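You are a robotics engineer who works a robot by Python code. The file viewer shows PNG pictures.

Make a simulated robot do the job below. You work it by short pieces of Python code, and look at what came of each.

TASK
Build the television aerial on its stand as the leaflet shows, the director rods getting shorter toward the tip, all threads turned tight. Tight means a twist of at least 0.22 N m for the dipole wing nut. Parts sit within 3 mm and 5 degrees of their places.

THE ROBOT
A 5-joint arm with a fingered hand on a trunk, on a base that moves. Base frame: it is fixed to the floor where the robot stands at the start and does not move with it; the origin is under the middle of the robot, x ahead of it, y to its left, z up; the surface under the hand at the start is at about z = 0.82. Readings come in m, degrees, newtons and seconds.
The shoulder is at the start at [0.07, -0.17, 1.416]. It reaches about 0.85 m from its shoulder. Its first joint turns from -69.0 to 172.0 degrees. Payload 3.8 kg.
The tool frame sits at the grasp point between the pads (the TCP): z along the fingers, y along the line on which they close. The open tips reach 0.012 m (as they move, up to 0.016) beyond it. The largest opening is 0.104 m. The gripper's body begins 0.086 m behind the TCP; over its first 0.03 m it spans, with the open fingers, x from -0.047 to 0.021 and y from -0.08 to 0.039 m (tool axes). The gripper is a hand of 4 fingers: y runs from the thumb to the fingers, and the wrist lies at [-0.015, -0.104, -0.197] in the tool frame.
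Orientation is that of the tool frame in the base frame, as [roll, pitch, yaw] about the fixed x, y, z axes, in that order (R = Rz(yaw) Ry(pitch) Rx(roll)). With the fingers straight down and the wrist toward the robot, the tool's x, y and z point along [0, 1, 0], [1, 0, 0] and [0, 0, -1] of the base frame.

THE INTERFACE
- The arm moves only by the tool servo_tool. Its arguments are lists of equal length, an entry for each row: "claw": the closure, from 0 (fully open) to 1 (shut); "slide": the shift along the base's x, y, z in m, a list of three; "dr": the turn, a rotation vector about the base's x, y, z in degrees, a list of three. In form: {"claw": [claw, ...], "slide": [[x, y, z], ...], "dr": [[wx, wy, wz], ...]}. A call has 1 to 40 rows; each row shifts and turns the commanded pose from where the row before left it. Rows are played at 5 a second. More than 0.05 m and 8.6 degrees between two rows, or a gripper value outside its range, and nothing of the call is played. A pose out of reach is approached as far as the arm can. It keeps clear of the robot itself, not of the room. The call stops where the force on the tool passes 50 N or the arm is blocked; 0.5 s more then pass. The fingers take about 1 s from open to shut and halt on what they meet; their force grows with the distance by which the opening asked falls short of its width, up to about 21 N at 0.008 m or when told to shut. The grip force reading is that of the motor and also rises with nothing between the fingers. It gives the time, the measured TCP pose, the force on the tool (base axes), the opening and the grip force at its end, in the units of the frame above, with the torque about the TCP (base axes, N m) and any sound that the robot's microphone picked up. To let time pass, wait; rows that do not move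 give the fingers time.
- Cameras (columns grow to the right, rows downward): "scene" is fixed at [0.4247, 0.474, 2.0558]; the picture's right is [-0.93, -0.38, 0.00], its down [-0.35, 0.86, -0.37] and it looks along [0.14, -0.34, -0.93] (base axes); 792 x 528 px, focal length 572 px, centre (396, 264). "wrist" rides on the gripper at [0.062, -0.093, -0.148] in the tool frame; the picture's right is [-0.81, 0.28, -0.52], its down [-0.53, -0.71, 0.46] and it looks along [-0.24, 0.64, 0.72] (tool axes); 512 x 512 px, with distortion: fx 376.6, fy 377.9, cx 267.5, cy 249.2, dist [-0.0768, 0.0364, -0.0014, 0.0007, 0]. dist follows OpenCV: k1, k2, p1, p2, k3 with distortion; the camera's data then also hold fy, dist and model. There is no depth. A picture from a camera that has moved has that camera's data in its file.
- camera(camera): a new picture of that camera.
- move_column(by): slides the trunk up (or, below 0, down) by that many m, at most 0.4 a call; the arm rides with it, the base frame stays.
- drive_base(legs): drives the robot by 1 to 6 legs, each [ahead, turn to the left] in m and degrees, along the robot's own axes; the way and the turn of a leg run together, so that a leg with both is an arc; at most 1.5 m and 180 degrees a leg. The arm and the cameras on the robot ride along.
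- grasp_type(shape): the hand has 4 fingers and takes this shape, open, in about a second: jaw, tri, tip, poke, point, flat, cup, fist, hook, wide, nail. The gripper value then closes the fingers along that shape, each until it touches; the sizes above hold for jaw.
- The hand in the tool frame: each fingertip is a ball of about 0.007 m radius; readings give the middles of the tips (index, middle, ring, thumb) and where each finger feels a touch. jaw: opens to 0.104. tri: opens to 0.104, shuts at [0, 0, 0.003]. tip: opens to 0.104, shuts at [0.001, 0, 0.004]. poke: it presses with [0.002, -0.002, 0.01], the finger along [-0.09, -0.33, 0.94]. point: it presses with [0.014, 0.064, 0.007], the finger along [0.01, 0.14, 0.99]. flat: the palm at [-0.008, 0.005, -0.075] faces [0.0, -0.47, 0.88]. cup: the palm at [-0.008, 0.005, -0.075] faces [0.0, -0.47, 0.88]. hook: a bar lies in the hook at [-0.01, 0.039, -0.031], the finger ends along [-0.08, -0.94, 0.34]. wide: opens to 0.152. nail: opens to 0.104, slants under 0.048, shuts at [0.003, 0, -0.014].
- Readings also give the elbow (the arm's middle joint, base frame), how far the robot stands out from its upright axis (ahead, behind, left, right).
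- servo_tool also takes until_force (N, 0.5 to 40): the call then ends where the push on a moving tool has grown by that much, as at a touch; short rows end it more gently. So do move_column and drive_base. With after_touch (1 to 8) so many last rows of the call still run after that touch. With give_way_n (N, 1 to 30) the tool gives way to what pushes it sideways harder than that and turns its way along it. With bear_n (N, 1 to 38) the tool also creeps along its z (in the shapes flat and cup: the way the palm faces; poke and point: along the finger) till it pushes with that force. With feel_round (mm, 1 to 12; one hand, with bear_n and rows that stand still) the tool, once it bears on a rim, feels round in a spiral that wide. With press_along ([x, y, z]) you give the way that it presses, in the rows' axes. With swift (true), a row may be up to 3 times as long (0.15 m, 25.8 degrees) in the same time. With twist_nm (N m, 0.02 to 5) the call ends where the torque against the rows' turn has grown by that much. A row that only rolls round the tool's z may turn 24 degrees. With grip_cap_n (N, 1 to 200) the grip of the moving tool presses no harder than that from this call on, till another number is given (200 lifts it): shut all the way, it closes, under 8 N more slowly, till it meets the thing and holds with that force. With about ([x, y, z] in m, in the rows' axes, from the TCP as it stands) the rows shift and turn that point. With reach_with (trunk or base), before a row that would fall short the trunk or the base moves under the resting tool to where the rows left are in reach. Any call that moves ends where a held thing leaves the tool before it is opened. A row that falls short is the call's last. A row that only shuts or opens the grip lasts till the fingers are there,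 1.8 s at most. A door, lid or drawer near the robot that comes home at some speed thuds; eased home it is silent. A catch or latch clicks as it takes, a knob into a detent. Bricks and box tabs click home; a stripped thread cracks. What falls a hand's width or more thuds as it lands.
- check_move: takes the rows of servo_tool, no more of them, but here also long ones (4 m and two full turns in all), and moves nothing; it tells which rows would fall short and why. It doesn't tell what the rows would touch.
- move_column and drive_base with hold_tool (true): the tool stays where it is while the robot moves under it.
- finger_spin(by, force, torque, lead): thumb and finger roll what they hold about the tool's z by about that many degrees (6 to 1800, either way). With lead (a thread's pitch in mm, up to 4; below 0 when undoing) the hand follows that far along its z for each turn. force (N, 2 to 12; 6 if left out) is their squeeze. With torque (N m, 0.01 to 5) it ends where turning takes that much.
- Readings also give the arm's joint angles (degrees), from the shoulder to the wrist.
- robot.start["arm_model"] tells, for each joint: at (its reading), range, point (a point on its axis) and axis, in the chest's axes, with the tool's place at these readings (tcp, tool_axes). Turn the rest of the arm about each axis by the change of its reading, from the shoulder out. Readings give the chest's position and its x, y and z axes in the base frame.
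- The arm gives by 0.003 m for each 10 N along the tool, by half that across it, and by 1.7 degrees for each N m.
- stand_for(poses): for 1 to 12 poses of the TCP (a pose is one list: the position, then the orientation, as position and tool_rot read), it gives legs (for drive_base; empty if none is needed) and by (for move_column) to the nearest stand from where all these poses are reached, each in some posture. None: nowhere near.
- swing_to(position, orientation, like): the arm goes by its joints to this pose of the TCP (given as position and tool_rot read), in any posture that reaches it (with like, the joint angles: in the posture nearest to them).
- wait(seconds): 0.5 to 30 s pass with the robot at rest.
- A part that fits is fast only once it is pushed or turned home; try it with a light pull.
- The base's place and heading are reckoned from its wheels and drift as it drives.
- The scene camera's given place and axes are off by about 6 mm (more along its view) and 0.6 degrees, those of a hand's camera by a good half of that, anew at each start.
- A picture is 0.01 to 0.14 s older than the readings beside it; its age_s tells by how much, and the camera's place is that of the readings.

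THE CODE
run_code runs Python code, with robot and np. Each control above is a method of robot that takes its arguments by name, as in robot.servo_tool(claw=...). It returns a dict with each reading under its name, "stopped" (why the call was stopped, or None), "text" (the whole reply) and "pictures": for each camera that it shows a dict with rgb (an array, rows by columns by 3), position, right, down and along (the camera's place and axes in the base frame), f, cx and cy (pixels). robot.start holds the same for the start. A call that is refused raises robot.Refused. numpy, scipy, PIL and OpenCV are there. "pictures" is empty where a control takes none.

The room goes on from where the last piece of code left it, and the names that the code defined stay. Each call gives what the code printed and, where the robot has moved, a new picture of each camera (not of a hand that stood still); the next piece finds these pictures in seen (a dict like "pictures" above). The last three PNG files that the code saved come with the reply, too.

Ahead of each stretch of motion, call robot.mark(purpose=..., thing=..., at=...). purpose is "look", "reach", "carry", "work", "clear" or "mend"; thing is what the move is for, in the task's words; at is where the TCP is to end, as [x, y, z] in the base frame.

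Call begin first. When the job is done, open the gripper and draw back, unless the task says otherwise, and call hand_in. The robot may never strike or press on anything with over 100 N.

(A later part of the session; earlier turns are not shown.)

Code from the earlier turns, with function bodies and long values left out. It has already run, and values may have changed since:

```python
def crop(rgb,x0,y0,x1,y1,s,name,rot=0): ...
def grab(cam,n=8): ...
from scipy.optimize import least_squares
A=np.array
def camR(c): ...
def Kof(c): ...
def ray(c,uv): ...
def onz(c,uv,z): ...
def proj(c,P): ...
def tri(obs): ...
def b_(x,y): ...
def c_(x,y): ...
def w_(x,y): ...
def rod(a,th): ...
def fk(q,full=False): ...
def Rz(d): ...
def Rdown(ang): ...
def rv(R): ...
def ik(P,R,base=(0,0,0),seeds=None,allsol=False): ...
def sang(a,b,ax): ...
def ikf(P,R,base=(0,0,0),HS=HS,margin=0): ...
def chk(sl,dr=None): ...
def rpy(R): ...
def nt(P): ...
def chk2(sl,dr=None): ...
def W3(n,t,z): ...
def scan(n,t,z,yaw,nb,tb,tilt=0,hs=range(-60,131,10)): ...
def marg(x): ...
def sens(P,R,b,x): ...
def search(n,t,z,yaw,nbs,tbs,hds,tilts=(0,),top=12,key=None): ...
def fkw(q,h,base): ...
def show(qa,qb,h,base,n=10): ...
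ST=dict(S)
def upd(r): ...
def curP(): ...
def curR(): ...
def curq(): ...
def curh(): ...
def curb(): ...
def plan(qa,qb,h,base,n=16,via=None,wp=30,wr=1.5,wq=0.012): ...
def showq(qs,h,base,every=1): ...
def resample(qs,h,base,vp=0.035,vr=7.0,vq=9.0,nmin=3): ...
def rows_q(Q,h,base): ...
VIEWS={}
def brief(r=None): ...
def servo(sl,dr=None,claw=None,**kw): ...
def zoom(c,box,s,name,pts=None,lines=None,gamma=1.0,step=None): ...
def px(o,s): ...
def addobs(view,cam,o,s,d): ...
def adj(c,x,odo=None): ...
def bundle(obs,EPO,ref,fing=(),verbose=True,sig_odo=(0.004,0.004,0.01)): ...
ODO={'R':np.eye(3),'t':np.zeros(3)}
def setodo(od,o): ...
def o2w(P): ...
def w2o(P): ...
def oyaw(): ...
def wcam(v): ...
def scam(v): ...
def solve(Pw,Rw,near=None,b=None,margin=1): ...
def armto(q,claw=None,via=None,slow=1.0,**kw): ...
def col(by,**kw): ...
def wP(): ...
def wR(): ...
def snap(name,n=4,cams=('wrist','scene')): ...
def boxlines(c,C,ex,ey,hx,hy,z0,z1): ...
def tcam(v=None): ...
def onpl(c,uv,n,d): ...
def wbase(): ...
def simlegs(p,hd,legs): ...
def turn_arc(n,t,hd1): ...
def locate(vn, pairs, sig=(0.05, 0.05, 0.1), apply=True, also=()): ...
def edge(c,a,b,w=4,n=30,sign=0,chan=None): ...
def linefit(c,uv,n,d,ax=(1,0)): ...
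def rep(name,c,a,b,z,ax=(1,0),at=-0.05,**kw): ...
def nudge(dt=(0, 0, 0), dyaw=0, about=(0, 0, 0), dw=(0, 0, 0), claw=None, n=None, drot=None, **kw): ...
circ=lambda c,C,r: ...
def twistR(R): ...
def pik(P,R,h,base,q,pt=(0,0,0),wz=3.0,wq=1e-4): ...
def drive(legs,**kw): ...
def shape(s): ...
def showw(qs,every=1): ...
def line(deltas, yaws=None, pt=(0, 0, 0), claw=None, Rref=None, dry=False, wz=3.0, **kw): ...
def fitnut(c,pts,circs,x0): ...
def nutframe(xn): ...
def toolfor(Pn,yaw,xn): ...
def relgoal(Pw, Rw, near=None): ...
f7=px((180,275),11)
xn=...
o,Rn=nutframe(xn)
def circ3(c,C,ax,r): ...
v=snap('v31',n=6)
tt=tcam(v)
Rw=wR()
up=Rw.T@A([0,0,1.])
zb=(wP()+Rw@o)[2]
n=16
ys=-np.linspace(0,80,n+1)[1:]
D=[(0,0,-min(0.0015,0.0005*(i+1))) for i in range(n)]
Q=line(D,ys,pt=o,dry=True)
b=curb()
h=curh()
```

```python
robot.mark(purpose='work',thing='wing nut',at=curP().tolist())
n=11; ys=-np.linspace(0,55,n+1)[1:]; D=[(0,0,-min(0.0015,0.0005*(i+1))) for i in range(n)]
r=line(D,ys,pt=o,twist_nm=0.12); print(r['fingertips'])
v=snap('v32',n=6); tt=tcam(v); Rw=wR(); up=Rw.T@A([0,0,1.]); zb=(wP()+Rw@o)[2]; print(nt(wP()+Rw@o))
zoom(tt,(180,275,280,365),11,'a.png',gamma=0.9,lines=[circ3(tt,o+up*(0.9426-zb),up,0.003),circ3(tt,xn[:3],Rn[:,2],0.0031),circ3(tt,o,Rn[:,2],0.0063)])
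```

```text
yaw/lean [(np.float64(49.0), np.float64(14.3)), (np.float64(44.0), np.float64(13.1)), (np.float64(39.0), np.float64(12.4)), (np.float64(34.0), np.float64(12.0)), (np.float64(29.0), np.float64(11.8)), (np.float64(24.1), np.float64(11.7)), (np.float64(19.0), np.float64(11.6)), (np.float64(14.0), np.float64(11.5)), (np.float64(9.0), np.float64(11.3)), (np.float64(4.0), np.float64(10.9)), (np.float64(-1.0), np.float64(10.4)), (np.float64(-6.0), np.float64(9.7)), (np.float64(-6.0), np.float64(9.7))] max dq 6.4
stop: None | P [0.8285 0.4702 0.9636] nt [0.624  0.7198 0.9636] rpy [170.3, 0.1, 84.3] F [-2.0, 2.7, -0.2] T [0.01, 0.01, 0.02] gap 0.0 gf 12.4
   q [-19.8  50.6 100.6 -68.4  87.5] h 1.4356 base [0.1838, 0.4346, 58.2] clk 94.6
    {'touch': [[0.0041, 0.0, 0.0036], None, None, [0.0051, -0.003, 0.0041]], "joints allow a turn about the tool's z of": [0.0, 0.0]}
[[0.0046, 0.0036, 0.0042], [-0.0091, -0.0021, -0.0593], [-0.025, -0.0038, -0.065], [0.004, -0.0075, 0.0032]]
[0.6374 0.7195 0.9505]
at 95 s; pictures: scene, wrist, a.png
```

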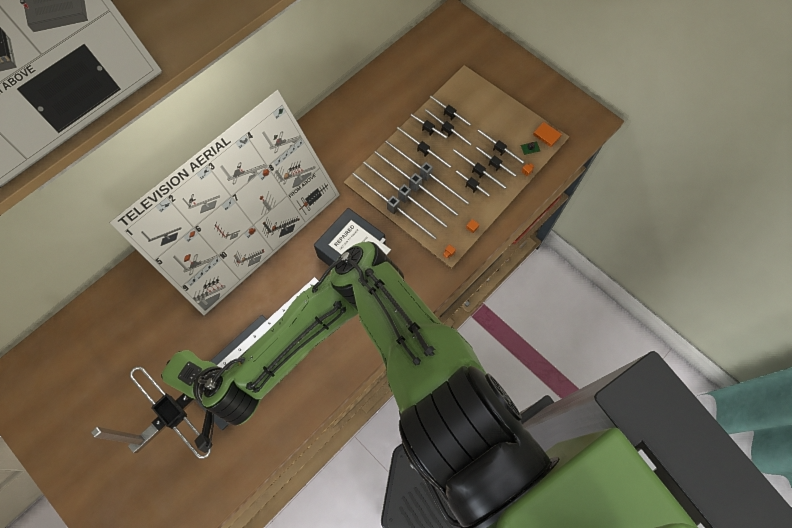

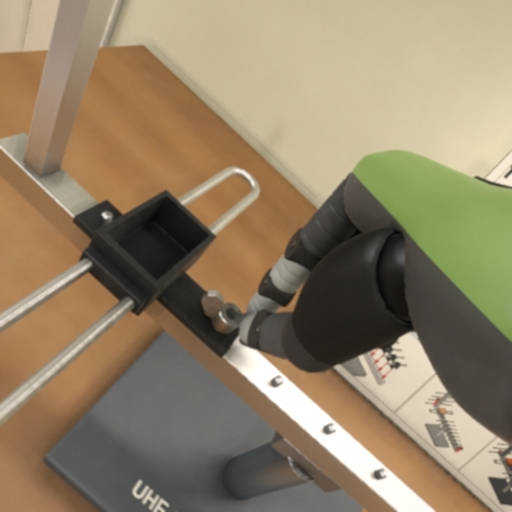

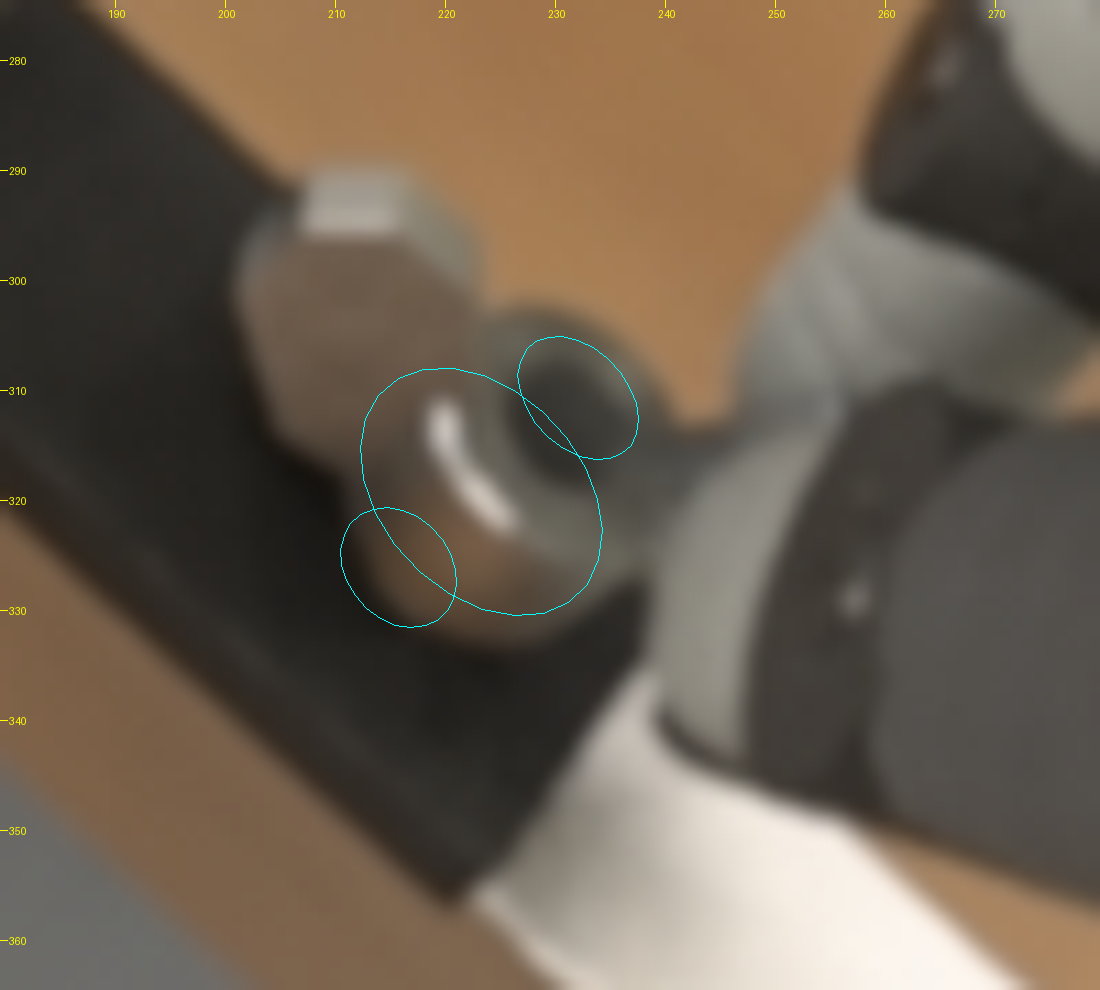

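```python
xn2=fitnut(tt,[((0,0,0),f7((568,425))),((0.0171,-0.0018,-0.0081),f7((300,232))),((0.0141,-0.0018,-0.0108),f7((395,235))),((0.017,-0.0018,-0.0024),f7((235,300))),((0.0087,-0.0018,-0.0084),f7((478,300))),((0.0126,-0.0018,0.0029),f7((275,440)))],
  [(0.0063,0.008,[f7(u) for u in [(345,510),(385,595),(440,635),(510,647),(560,632)]]),(0.0066,0,[f7(u) for u in [(530,298),(620,340),(675,410)]])],xn)
o2,Rn2=nutframe(xn2); print('axis',nt(Rw@Rn2[:,2]),'base',nt(wP()+Rw@o2))
c=wcam(v); e1=onz(c,f7((455,910)),0.9386); e2=onz(c,f7((0,510)),0.9386); e3=onz(c,f7((652,660)),0.9386); e4=onz(c,f7((300,180)),0.9426); e5=onz(c,f7((80,0)),0.9426)
print([nt(e).round(4).tolist() for e in (e1,e2,e3,e4,e5)])
d=(e2-e1)/np.linalg.norm(e2-e1); m=A([d[1],-d[0],0]); bl=e1+d*0.0105+m*0.011; print('bolt from tongue',nt(bl))
for z in [0.9426,0.945,0.948,0.951]: print(z,proj(c,[bl[0],bl[1],z]),'nut base px',proj(tt,o2))
```

```text
hub [ 0.0172 -0.0059  0.0042] rot [ 14.7562   1.4129 -15.6076] sd [0.0004 0.0006 0.0011] [1.1012 0.6152 1.1129] rms 0.6915552401519832
axis [-0.0834 -0.0314 -0.996 ] base [0.6355 0.719  0.9505]
[[0.6278, 0.7056, 0.9386], [0.6286, 0.7329, 0.9386], [0.6462, 0.7039, 0.9386], [0.6514, 0.732, 0.9426], [0.651, 0.7456, 0.9426]]
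bolt from tongue [0.6391 0.7158 0.9386]
0.9426 [[219.3855 325.631 ]] nut base px [[222.2984 322.1862]]
0.945 [[221.6543 323.5613]] nut base px [[222.2984 322.1862]]
0.948 [[224.5424 320.926 ]] nut base px [[222.2984 322.1862]]
0.951 [[227.49   318.2358]] nut base px [[222.2984 322.1862]]
at 95 s; pictures: none, as the robot has not moved
```

```python
r=servo([[0,0,0]]*2,claw=[0.93,0.88])
col(0.03)
v=snap('v33',n=6); tt=tcam(v); zoom(tt,(140,285,260,385),10,'a.png',gamma=0.9)
```

```text
stop: None | P [0.8274 0.4694 0.963 ] nt [0.6233 0.7187 0.963 ] rpy [170.3, 0.3, 84.1] F [0.3, 0.0, 0.0] T [0.03, 0.0, 0.0] gap 0.0129 gf 0.1
   q [-20.   50.7 100.6 -68.5  87.6] h 1.4364 base [0.1838, 0.4346, 58.2] clk 96.3
    {'mean force': [-0.19, 0.96, 0.01], "joints allow a turn about the tool's z of": [0.0, 0.0]}
stop: None | P [0.8292 0.4693 0.9925] nt [0.625  0.7192 0.9925] rpy [170.3, 0.3, 84.1] F [0.4, 0.2, 0.9] T [0.02, 0.0, -0.03] gap 0.0129 gf 0.1
   q [-19.9  50.7 100.6 -68.5  87.6] h 1.4649 base [0.1838, 0.4346, 58.2] clk 97.4
at 97 s; pictures: scene, wrist, a.png
```

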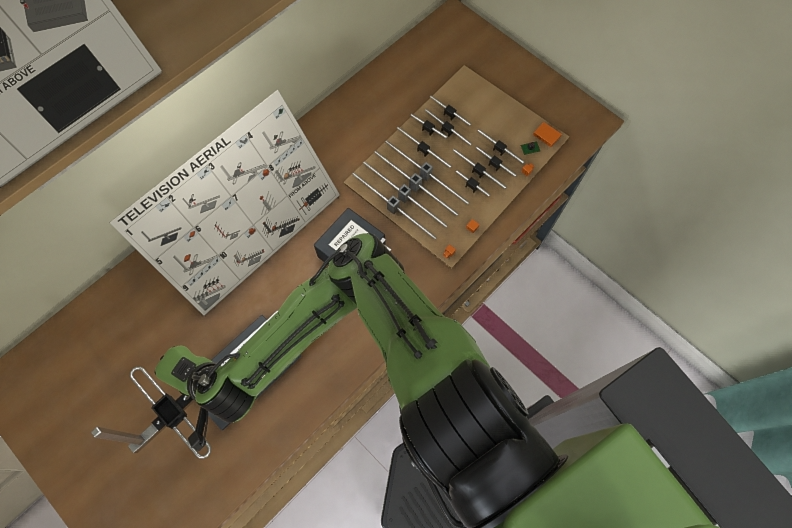

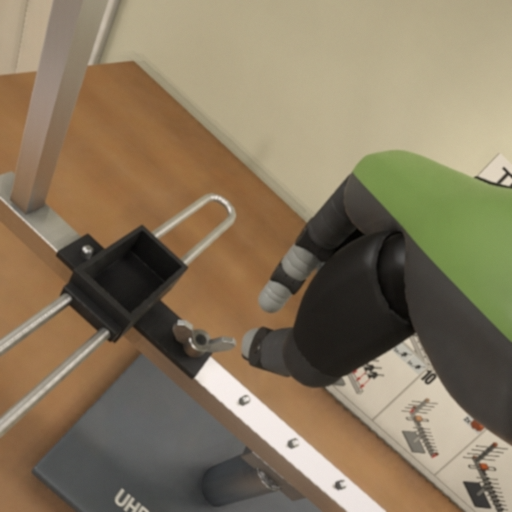

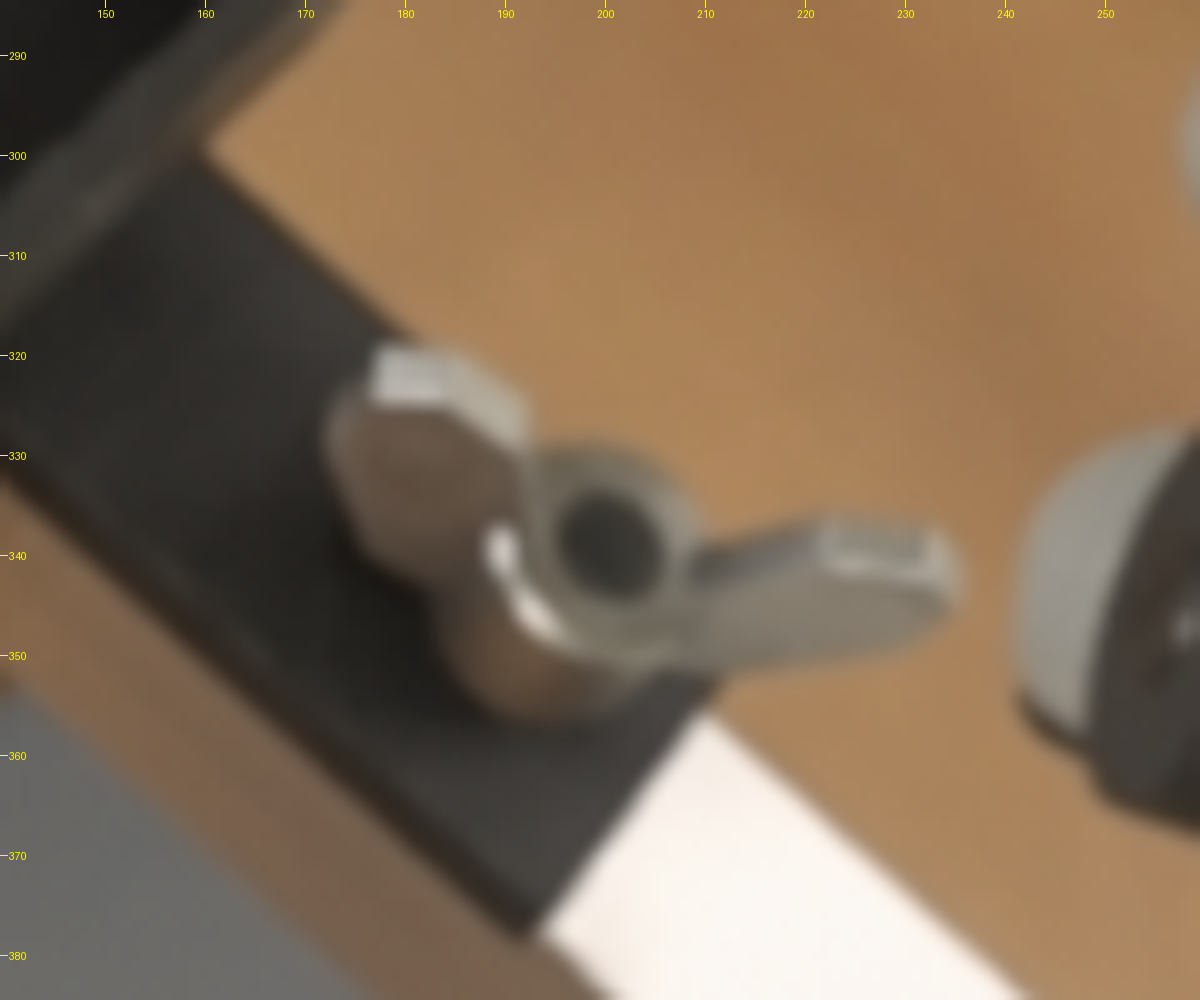

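```python
f8=px((140,285),10); c=wcam(v)
e1=onz(c,f8((522,945)),0.9386); e2=onz(c,f8((0,490)),0.9386); d=(e2-e1)/np.linalg.norm(e2-e1); m=A([d[1],-d[0],0]); bl=e1+d*0.0105+m*0.011; print('bolt from tongue',nt(bl))
hu=f8((609,546))
s=least_squares(lambda z:proj(c,[bl[0],bl[1],z[0]])[0]-hu,[0.955]); print('hub top z',s.x,s.fun)
zt=s.x[0]; H=onz(c,hu,zt)
for nm,u in [('topO',(372,402)),('topI',(447,405)),('top2I',(822,557)),('top2O',(925,577))]:
    dz=0.0081 if 'O' in nm else 0.0108; P_=onz(c,f8(u),zt+dz)-H; print(nm,'r %.4f'%np.hypot(*P_[:2]),'ang %.0f'%np.degrees(np.arctan2(P_[1],P_[0])))
zoom(c,(140,285,260,385),10,'a.png',gamma=0.9,lines=[circ3(c,H,A([0,0,1.]),0.0066),circ3(c,H-[0,0,0.008],A([0,0,1.]),0.0063),circ3(c,A([bl[0],bl[1],0.9426]),A([0,0,1.]),0.003)])
```

```text
bolt from tongue [0.6392 0.7169 0.9386]
hub top z [0.9553] [0.8777 0.9614]
topO r 0.0171 ang 100
topI r 0.0142 ang 103
top2I r 0.0080 ang -109
top2O r 0.0148 ang -87
at 97 s; pictures: a.png
```

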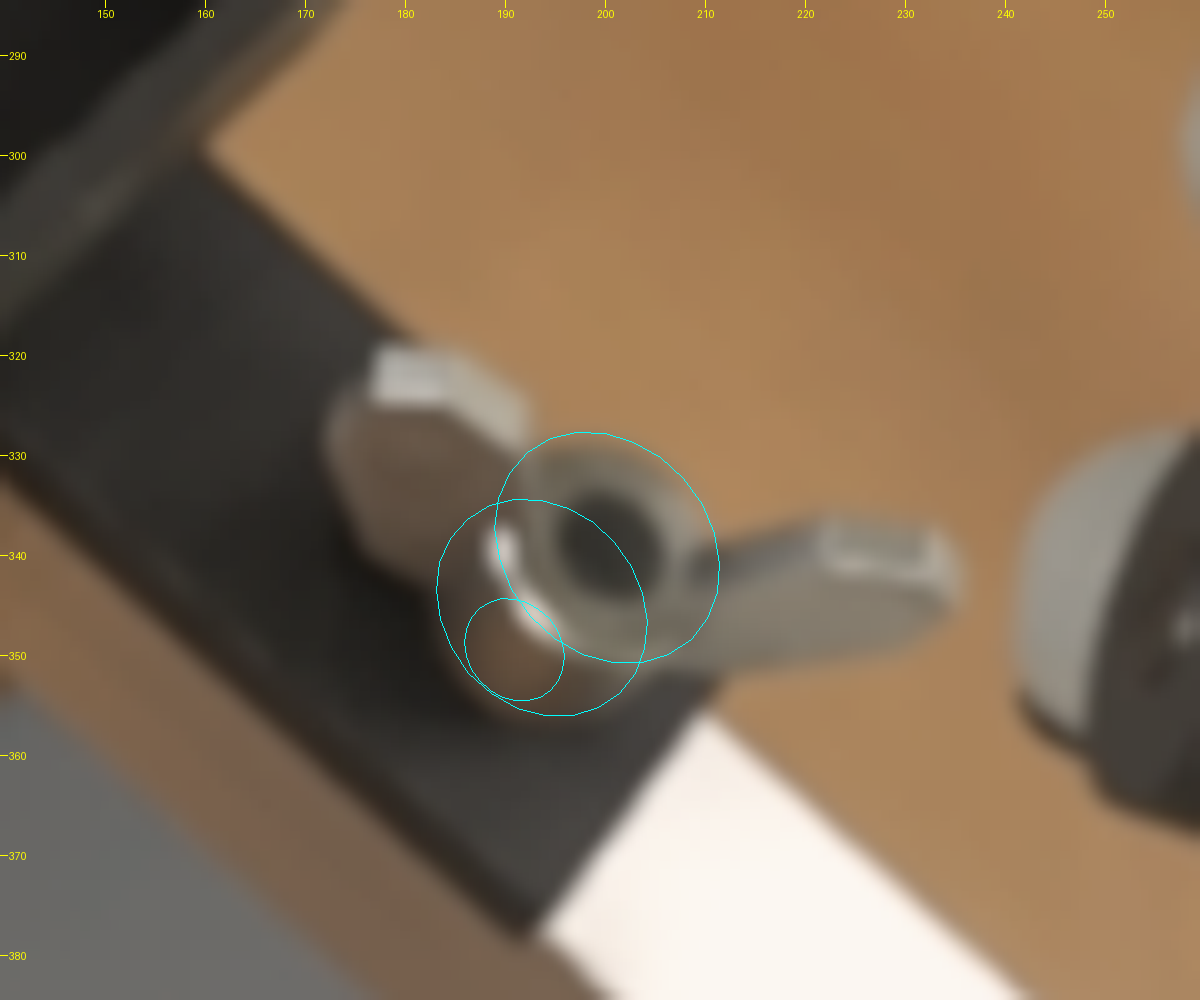

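```python
BOLTW=A([bl[0],bl[1],0.9426])
shape('poke'); TIP=A(ST['fingertips'][0])
def pikF(P,Rr,h,b,q,pt,wz=0.5): return pik(P,Rr,h,b,q,pt,wz=wz)
def circle(a0,a1,z0,z1,rc=0.015,step=30):
    n=int(round(abs(a1-a0)/step)); return [w2o(BOLTW+A([rc*np.cos(np.radians(a)),rc*np.sin(np.radians(a)),z-BOLTW[2]])) for a,z in zip(np.linspace(a0,a1,n+1),np.linspace(z0,z1,n+1))]
b=curb(); Rr=curR()
for h in [1.42,1.435,1.45]:
    q=curq(); out=[]
    for P_ in circle(140,-220,0.9595,0.9595):
        q=pikF(P_,Rr,h,b,q,TIP); R_=fkw(q,h,b)[1]; fd=R_@A([-0.09,-0.33,0.94]); out.append((round(twistR(R_)[0]),round(twistR(R_)[1]),round(np.degrees(np.arccos(-fd[2]/np.linalg.norm(fd))))))
    print(h,out)
v=snap('v34',n=2); zoom(tcam(v),(140,150,420,430),3,'a.png',gamma=0.8,pts=[proj(tcam(),A(f))[0] for f in ST['fingertips']])
```

```text
stop: None | P [0.8286 0.4687 0.9933] nt [0.6246 0.7184 0.9933] rpy [170.3, 0.2, 84.1] F [0.6, 0.8, -0.3] T [-0.01, -0.04, 0.0] gap 0.0 gf 0.0
   q [-20.   50.8 100.7 -68.6  87.7] h 1.4644 base [0.1838, 0.4346, 58.2] clk 99.0
[[0.0021, 0.0046, 0.0046], [-0.0085, -0.0035, -0.0407], [-0.0247, -0.0081, -0.0509], [0.0113, 0.0004, -0.0376]]
1.42 [(-5, 9, 12), (-5, 9, 11), (-6, 9, 11), (-6, 10, 11), (-6, 10, 11), (-7, 11, 10), (-7, 11, 10), (-6, 11, 10), (-6, 11, 10), (-6, 10, 11), (-6, 10, 11), (-6, 9, 11), (-5, 9, 12)]
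1.435 [(-5, 8, 12), (-5, 8, 12), (-5, 8, 12), (-5, 9, 12), (-6, 9, 11), (-6, 10, 11), (-6, 10, 11), (-6, 10, 11), (-6, 9, 11), (-6, 9, 12), (-5, 9, 12), (-5, 8, 12), (-5, 8, 12)]
1.45 [(-4, 7, 13), (-4, 7, 13), (-4, 7, 13), (-4, 8, 13), (-5, 8, 12), (-5, 9, 12), (-5, 9, 12), (-5, 9, 12), (-5, 8, 12), (-5, 8, 13), (-5, 7, 13), (-4, 7, 13), (-4, 7, 13)]
at 99 s; pictures: scene, wrist, a.png
```

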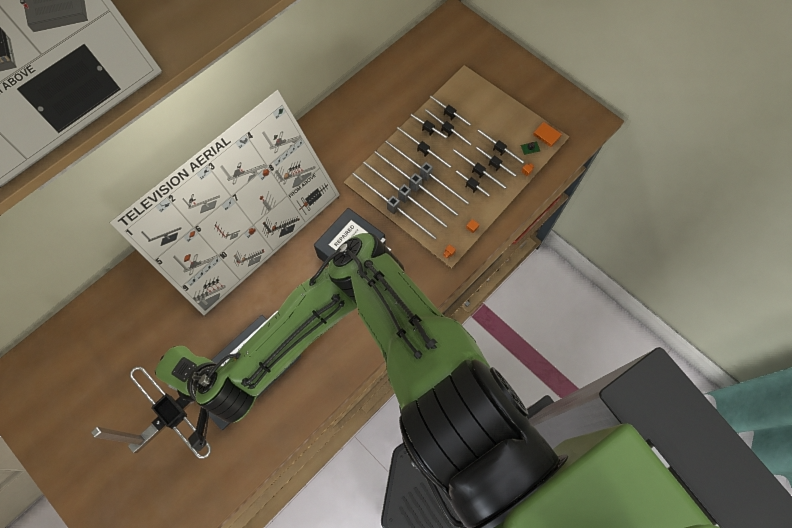

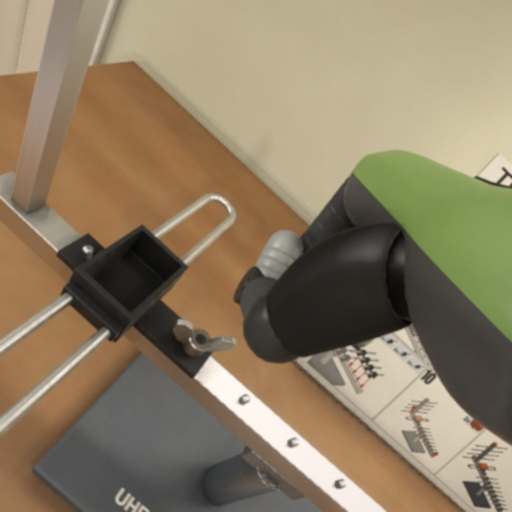

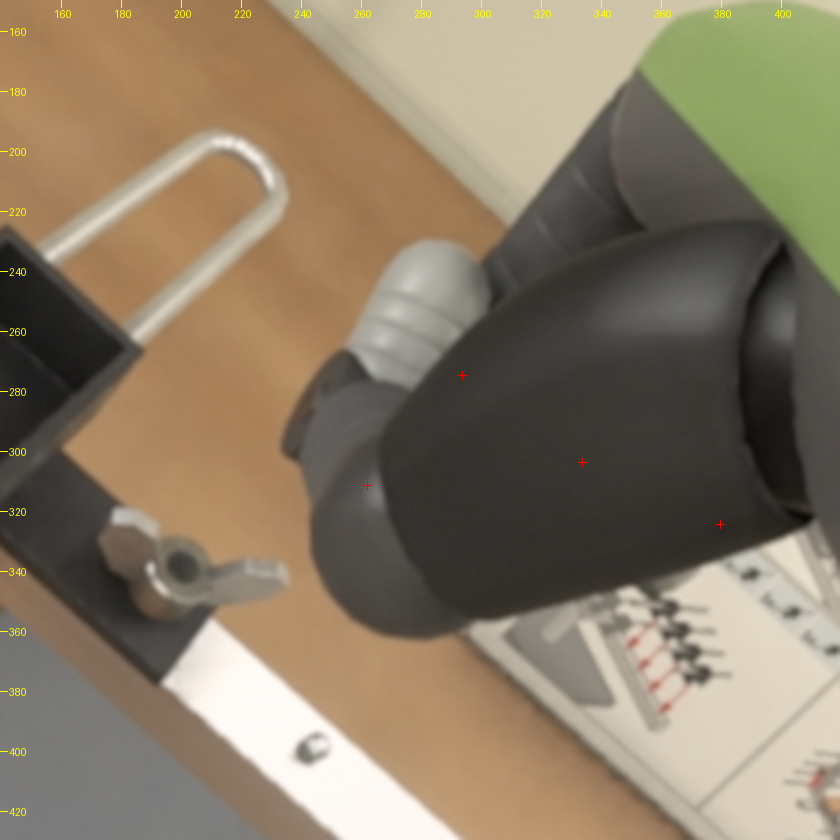

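```python
def tipw(): return wP()+wR()@A(ST['fingertips'][0])
def stir(a0,a1,z0,z1,rc=0.015,step=30,**kw):
    P0=curP()+curR()@TIP; return line([P_-P0 for P_ in circle(a0,a1,z0,z1,rc,step)[1:]],pt=TIP,Rref=Rr,wz=0.5,**kw)
P0=curP()+curR()@TIP; d=circle(180,150,0.9595,0.9595)[0]-P0; print(d); d[2]=0
line([d/2,d],pt=TIP,Rref=Rr,wz=0.5)
col(0.9595-tipw()[2],until_force=3); print(ST['fingertips']); TIP=A(ST['fingertips'][0])
r=stir(180,-240,0.9595,0.959,until_force=5); print(nt(tipw()-BOLTW))
v=snap('v35',n=4); c=wcam(v); u=proj(c,BOLTW)[0]; zoom(c,(u[0]-60,u[1]-65,u[0]+60,u[1]+35),8,'a.png',gamma=0.8)
```

```text
[-0.0219  0.0141 -0.03  ]
yaw/lean [(np.float64(-5.9), np.float64(9.8)), (np.float64(-5.5), np.float64(9.0)), (np.float64(-5.0), np.float64(8.2)), (np.float64(-5.0), np.float64(8.2))] max dq 1.7
stop: None | P [0.807  0.4838 0.9922] nt [0.5992 0.7254 0.9922] rpy [171.9, -0.1, 84.9] F [-0.5, 0.2, 0.2] T [0.02, -0.03, -0.02] gap 0.0 gf 0.1
   q [-19.4  48.5 103.6 -71.2  85.6] h 1.4645 base [0.1838, 0.4346, 58.2] clk 99.9
    {"joints allow a turn about the tool's z of": [0.0, 0.0]}
stop: None | P [0.8069 0.483  0.9619] nt [0.5994 0.7246 0.9619] rpy [172.3, -0.1, 84.8] F [-0.9, 0.9, -0.4] T [0.0, 0.0, 0.02] gap 0.0 gf 0.1
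   q [-19.2  48.  103.1 -70.8  85.3] h 1.4379 base [0.1838, 0.4346, 58.2] clk 102.2
[[0.0012, 0.0003, 0.003], [-0.0088, -0.0035, -0.0471], [-0.025, -0.0075, -0.0551], [0.0061, -0.0033, -0.0408]]
yaw/lean [(np.float64(-5.1), np.float64(7.8)), (np.float64(-4.6), np.float64(7.9)), (np.float64(-4.5), np.float64(7.9)), (np.float64(-4.6), np.float64(8.1)), (np.float64(-4.9), np.float64(8.5)), (np.float64(-5.3), np.float64(8.9)), (np.float64(-5.6), np.float64(9.3)), (np.float64(-5.8), np.float64(9.6)), (np.float64(-5.8), np.float64(9.6)), (np.float64(-5.7), np.float64(9.4)), (np.float64(-5.5), np.float64(8.9)), (np.float64(-5.2), np.float64(8.5)), (np.float64(-4.9), np.float64(8.1)), (np.float64(-4.6), np.float64(7.8)), (np.float64(-4.4), np.float64(7.9)), (np.float64(-4.4), np.float64(7.9))] max dq 2.1
stop: stopped in row 14: the force on the tool changed by as much as was asked; the commanded pose now lies on the row's line, as far along as the tool got | P [0.8118 0.4886 0.9625] nt [0.6021 0.7316 0.9625] rpy [172.1, 0.1, 85.4] F [-0.4, -0.2, -0.1] T [-0.05, 0.0, 0.0] gap 0.0 gf 0.0
   q [-17.6  47.4 102.  -70.6  83.6] h 1.4378 base [0.1839, 0.4346, 58.3] clk 107.2
    {"joints allow a turn about the tool's z of": [0.0, 0.0], 'stopped in row 14': "the force on the tool changed by as much as was asked; the commanded pose now lies on the row's line, as far along as the tool got"}
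[-0.0146  0.0014  0.0171]
at 107 s; pictures: scene, wrist, a.png
```

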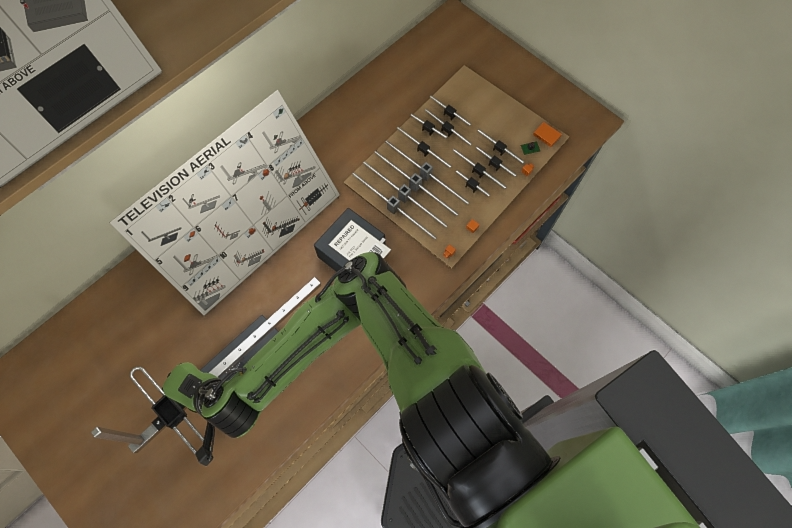

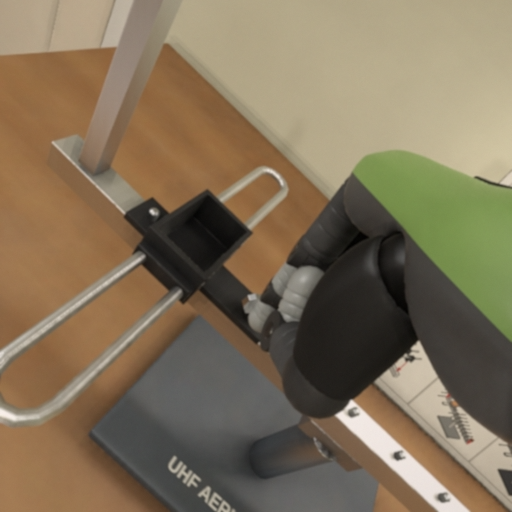

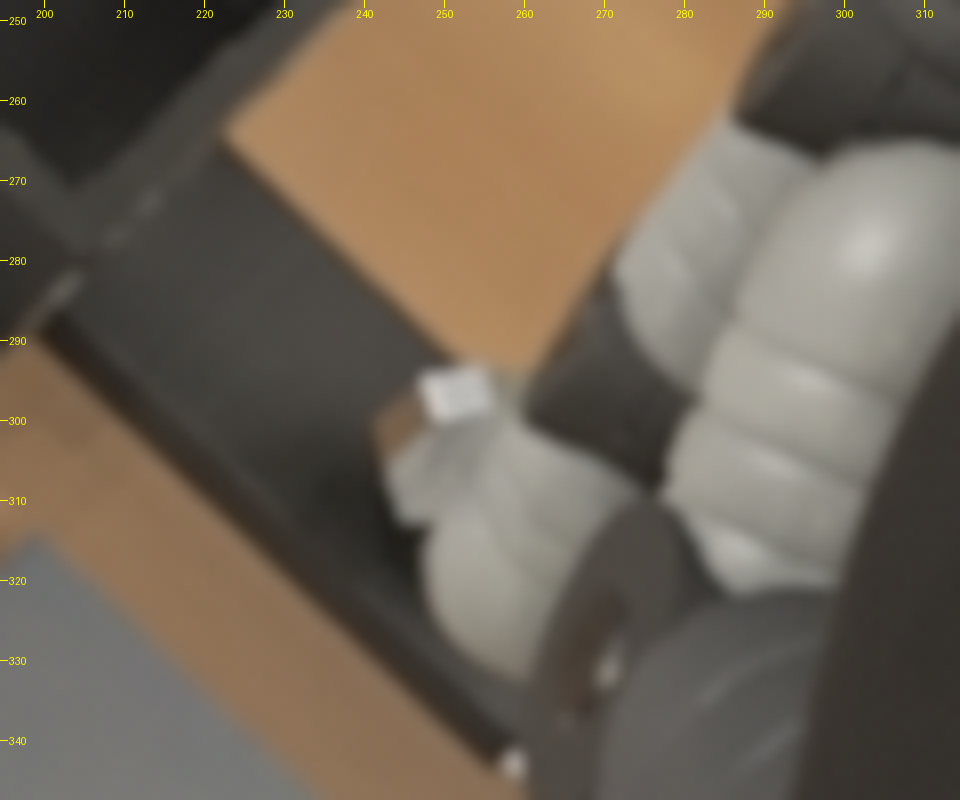

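```python
def wingpose(c,uv,r=0.0156,a0=120):
    s=least_squares(lambda x:proj(c,BOLTW+A([r*np.cos(x[0]),r*np.sin(x[0]),x[1]]))[0]-uv,[np.radians(a0),0.02],x_scale=[1,0.01]); return np.degrees(s.x[0]).round(0),s.x[1].round(4),s.fun.round(2)
o35=(int(u[0]-60),int(u[1]-65)); f9=px(o35,8)
print('now',wingpose(c,f9((455,392))),wingpose(c,f9((455,392)),a0=90))
print('before',wingpose(wcam(VIEWS['v33']),f8((412,375)),a0=93))
e1=onz(c,f9((490,765)),0.9386); e2=onz(c,f9((40,340)),0.9386); d=(e2-e1)/np.linalg.norm(e2-e1); m=A([d[1],-d[0],0]); print('bolt from tongue',nt(e1+d*0.0105+m*0.011),nt(BOLTW))
zoom(VIEWS['v35']['scene'],(150,350,240,430),10,'a.png',gamma=0.7); print(r['text'][:700])
```

```text
now (np.float64(117.0), np.float64(0.0199), array([0., 0.])) (np.float64(117.0), np.float64(0.0199), array([-0., -0.]))
before (np.float64(88.0), np.float64(0.0199), array([0., 0.]))
bolt from tongue [0.6386 0.7172 0.9386] [0.6392 0.7169 0.9426]
clock: 107.2
position: [0.8118, 0.4886, 0.9625]
tool_rot: [172.1, 0.1, 85.4]
contact_force: [-0.4, -0.2, -0.1]
ft_torque: [-0.05, 0.0, 0.0]
finger_gap: 0.0
gripper_force: 0.0
shape: poke
fingertips: [[0.0021, 0.0014, 0.003], [-0.0088, -0.0035, -0.0471], [-0.025, -0.0075, -0.0551], [0.0061, -0.0033, -0.0408]]
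joint angles: [-17.6, 47.4, 0.0, 102.0, 0.0, -70.6, 83.6]
elbow: [0.5529, 0.2371, 1.2078]
joints allow a turn about the tool's z of: [0.0, 0.0]
trunk travel left (down, up): [-0.891, 0.049]
robot x, y, heading: [0.1839, 0.4346, 58.3]
stands out: [0.41, 0.272, 0.309, 0.55]
chest position: [0.183, 0.4347, 1.4378]
chest axes: [[0.5277, 0.8494, 0.0004], [-0.8494, 0.5277, 0.0002], [0.0, -0.00
at 107 s; pictures: a.png
```

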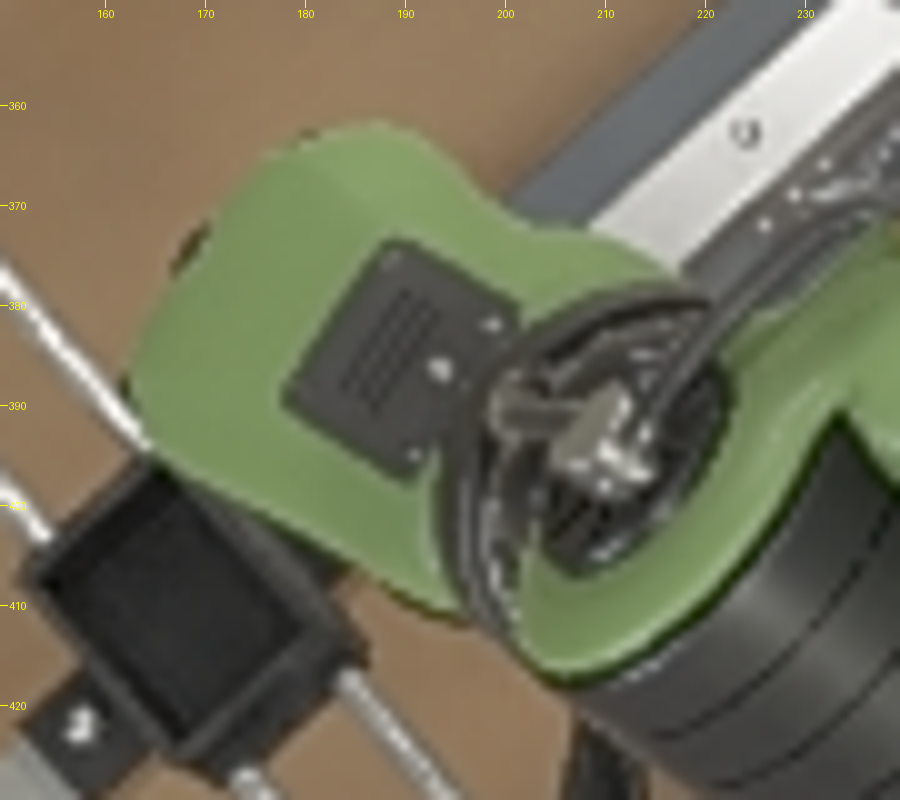

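```python
def tipang():
    d=tipw()-BOLTW; return np.degrees(np.arctan2(d[1],d[0])).round(0),np.hypot(*d[:2]).round(4),d[2].round(4)
print(tipang())
r=stir(160,-200,0.959,0.958,step=20,until_force=7); print(tipang(),r.get('touch'))
v=snap('v36',n=4); c=wcam(v); u=proj(c,BOLTW)[0]; o36=(int(u[0]-60),int(u[1]-65)); zoom(c,(u[0]-60,u[1]-65,u[0]+60,u[1]+35),8,'a.png',gamma=0.8)
```

```text
(np.float64(155.0), np.float64(0.0147), np.float64(0.0171))
yaw/lean [(np.float64(-4.7), np.float64(7.9)), (np.float64(-4.5), np.float64(7.9)), (np.float64(-4.7), np.float64(8.2)), (np.float64(-5.1), np.float64(8.8)), (np.float64(-5.6), np.float64(9.3)), (np.float64(-5.8), np.float64(9.6)), (np.float64(-5.8), np.float64(9.5)), (np.float64(-5.5), np.float64(8.9)), (np.float64(-5.1), np.float64(8.3)), (np.float64(-4.6), np.float64(7.9)), (np.float64(-4.6), np.float64(7.9))] max dq 1.3
stop: None | P [0.8116 0.4916 0.9611] nt [0.6009 0.7343 0.9611] rpy [172.3, -0.3, 85.6] F [-5.1, 3.3, -0.6] T [0.01, -0.02, -0.02] gap 0.0 gf 0.0
   q [-17.5  47.2 101.9 -70.2  83.5] h 1.4374 base [0.1839, 0.4346, 58.3] clk 111.5
    {'touch': [[-0.0002, -0.001, 0.0009], None, None, None], "joints allow a turn about the tool's z of": [0.0, 0.0]}
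(np.float64(154.0), np.float64(0.0262), np.float64(0.017)) [[-0.0002, -0.001, 0.0009], None, None, None]
at 112 s; pictures: scene, wrist, a.png
```

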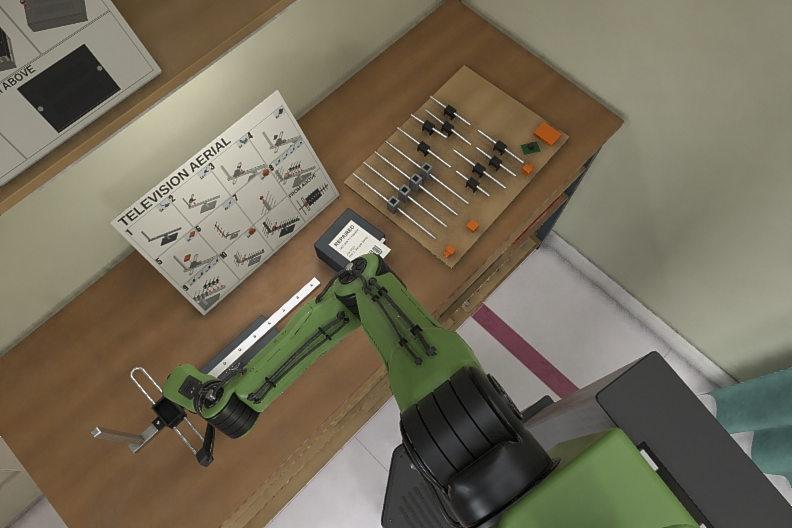

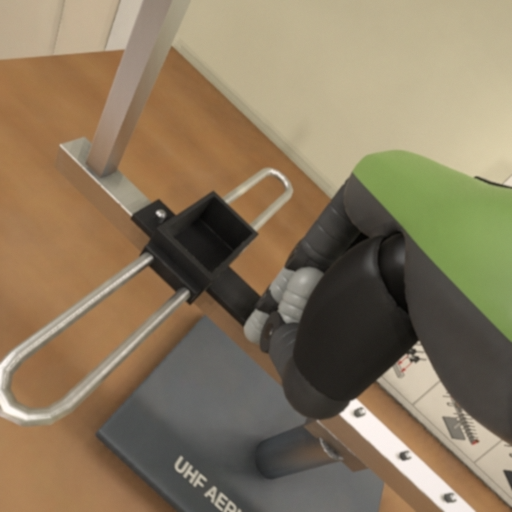

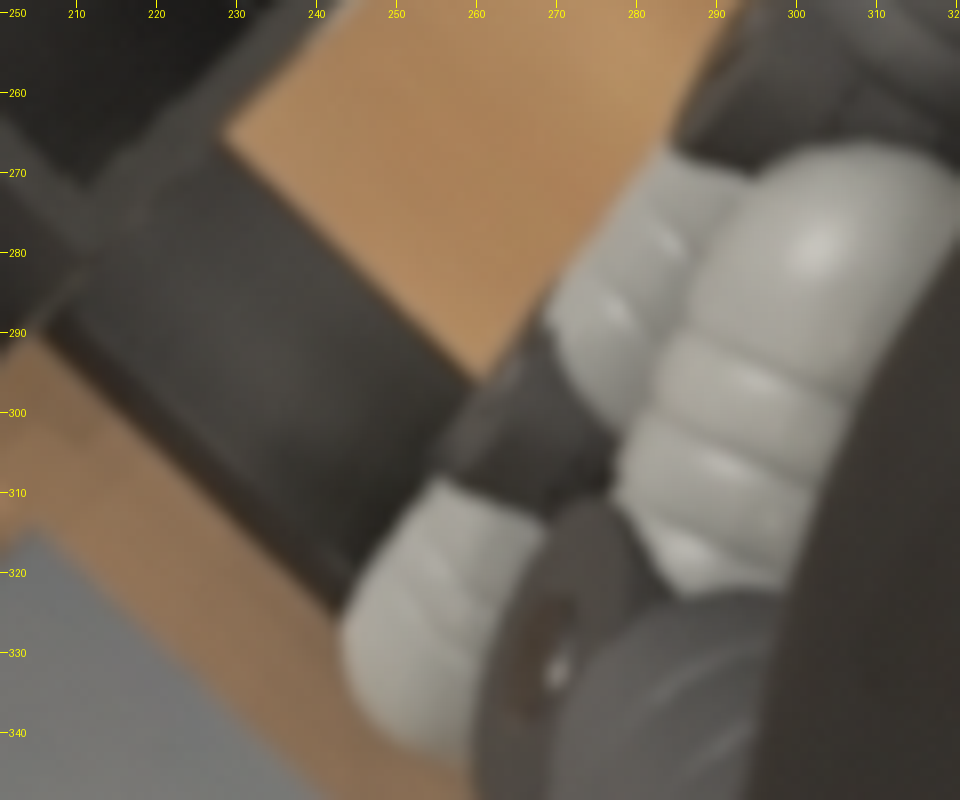

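```python
o_=ODO['R'].T@A([np.cos(np.radians(154)),np.sin(np.radians(154)),0])
line([o_*0.007+[0,0,0.002],o_*0.010+[0,0,0.012],o_*0.004+[0,0,0.026],[0,0,0.034]],pt=TIP,Rref=Rr,wz=0.5); print(ST['fingertips'])
v=snap('v37',n=4); c=wcam(v); u=proj(c,BOLTW)[0]; o37=(int(u[0]-60),int(u[1]-65)); zoom(c,(u[0]-60,u[1]-65,u[0]+60,u[1]+35),8,'a.png',gamma=0.8)
```

```text
yaw/lean [(np.float64(-4.5), np.float64(7.8)), (np.float64(-4.3), np.float64(7.5)), (np.float64(-4.7), np.float64(8.0)), (np.float64(-5.7), np.float64(9.4)), (np.float64(-6.3), np.float64(10.3)), (np.float64(-6.3), np.float64(10.3))] max dq 2.2
stop: None | P [0.8128 0.4912 0.9954] nt [0.6022 0.7343 0.9954] rpy [169.8, -0.1, 83.6] F [0.2, -0.6, -0.1] T [0.02, -0.02, -0.03] gap 0.0 gf 0.1
   q [-18.2  50.6 107.5 -76.7  86.8] h 1.4378 base [0.1838, 0.4346, 58.2] clk 113.0
    {"joints allow a turn about the tool's z of": [0.0, 0.0]}
[[0.0021, -0.0003, 0.0033], [-0.0088, -0.0035, -0.0471], [-0.025, -0.0075, -0.0551], [0.0065, -0.0031, -0.0411]]
at 113 s; pictures: scene, wrist, a.png
```

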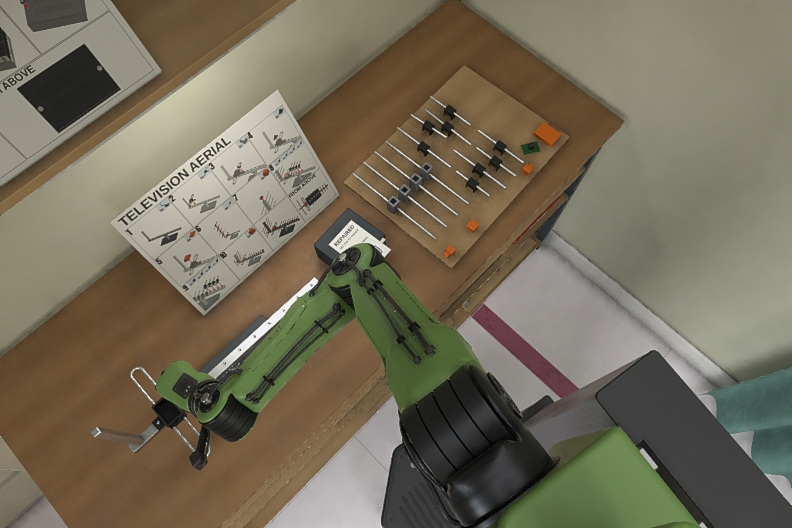

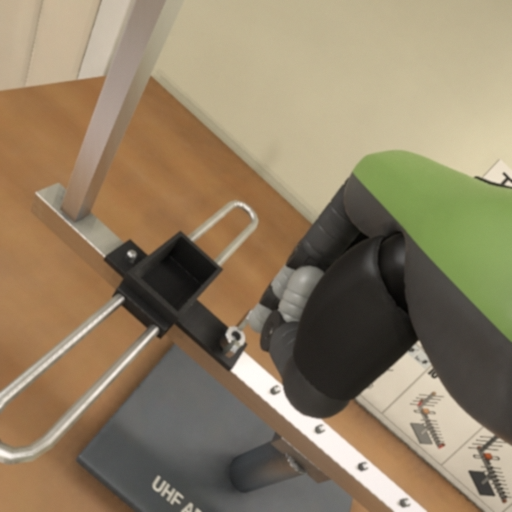

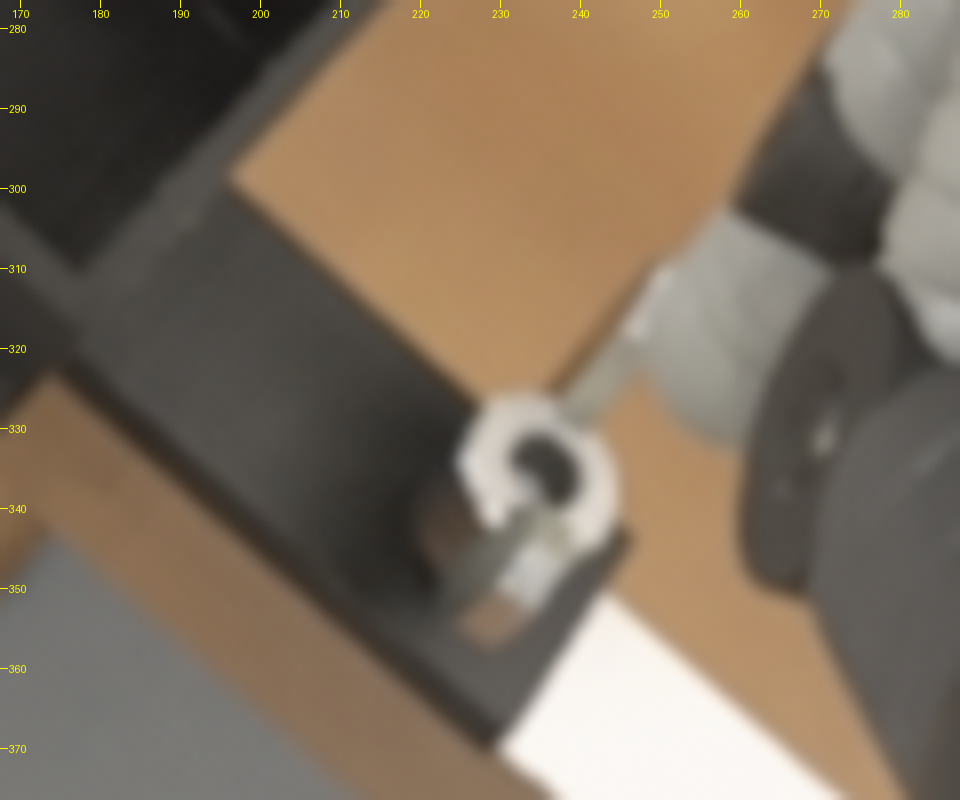

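```python
f10=px(o37,8)
e1=onz(c,f10((487,757)),0.9386); e2=onz(c,f10((62,378)),0.9386); d=(e2-e1)/np.linalg.norm(e2-e1); m=A([d[1],-d[0],0]); bl=e1+d*0.0105+m*0.011; print('bolt from tongue',nt(bl))
hu=f10((543,473)); s=least_squares(lambda z:proj(c,[bl[0],bl[1],z[0]])[0]-hu,[0.955]); print('hub top z',s.x,s.fun)
print(wingpose(c,f10((530,580)),a0=170),wingpose(c,f10((650,295)),a0=-10))
H=onz(c,hu,s.x[0])
zoom(c,(o37[0]+35,o37[1]+25,o37[0]+105,o37[1]+100),13,'a.png',gamma=0.7,lines=[circ3(c,H,A([0,0,1.]),0.0063),circ3(c,A([H[0],H[1],0.9426]),A([0,0,1.]),0.0063)])
```

```text
bolt from tongue [0.6374 0.7168 0.9386]
hub top z [0.9534] [0.8019 0.9533]
(np.float64(164.0), np.float64(0.0181), array([-0.,  0.])) (np.float64(-14.0), np.float64(0.0144), array([ 0., -0.]))
at 113 s; pictures: a.png
```

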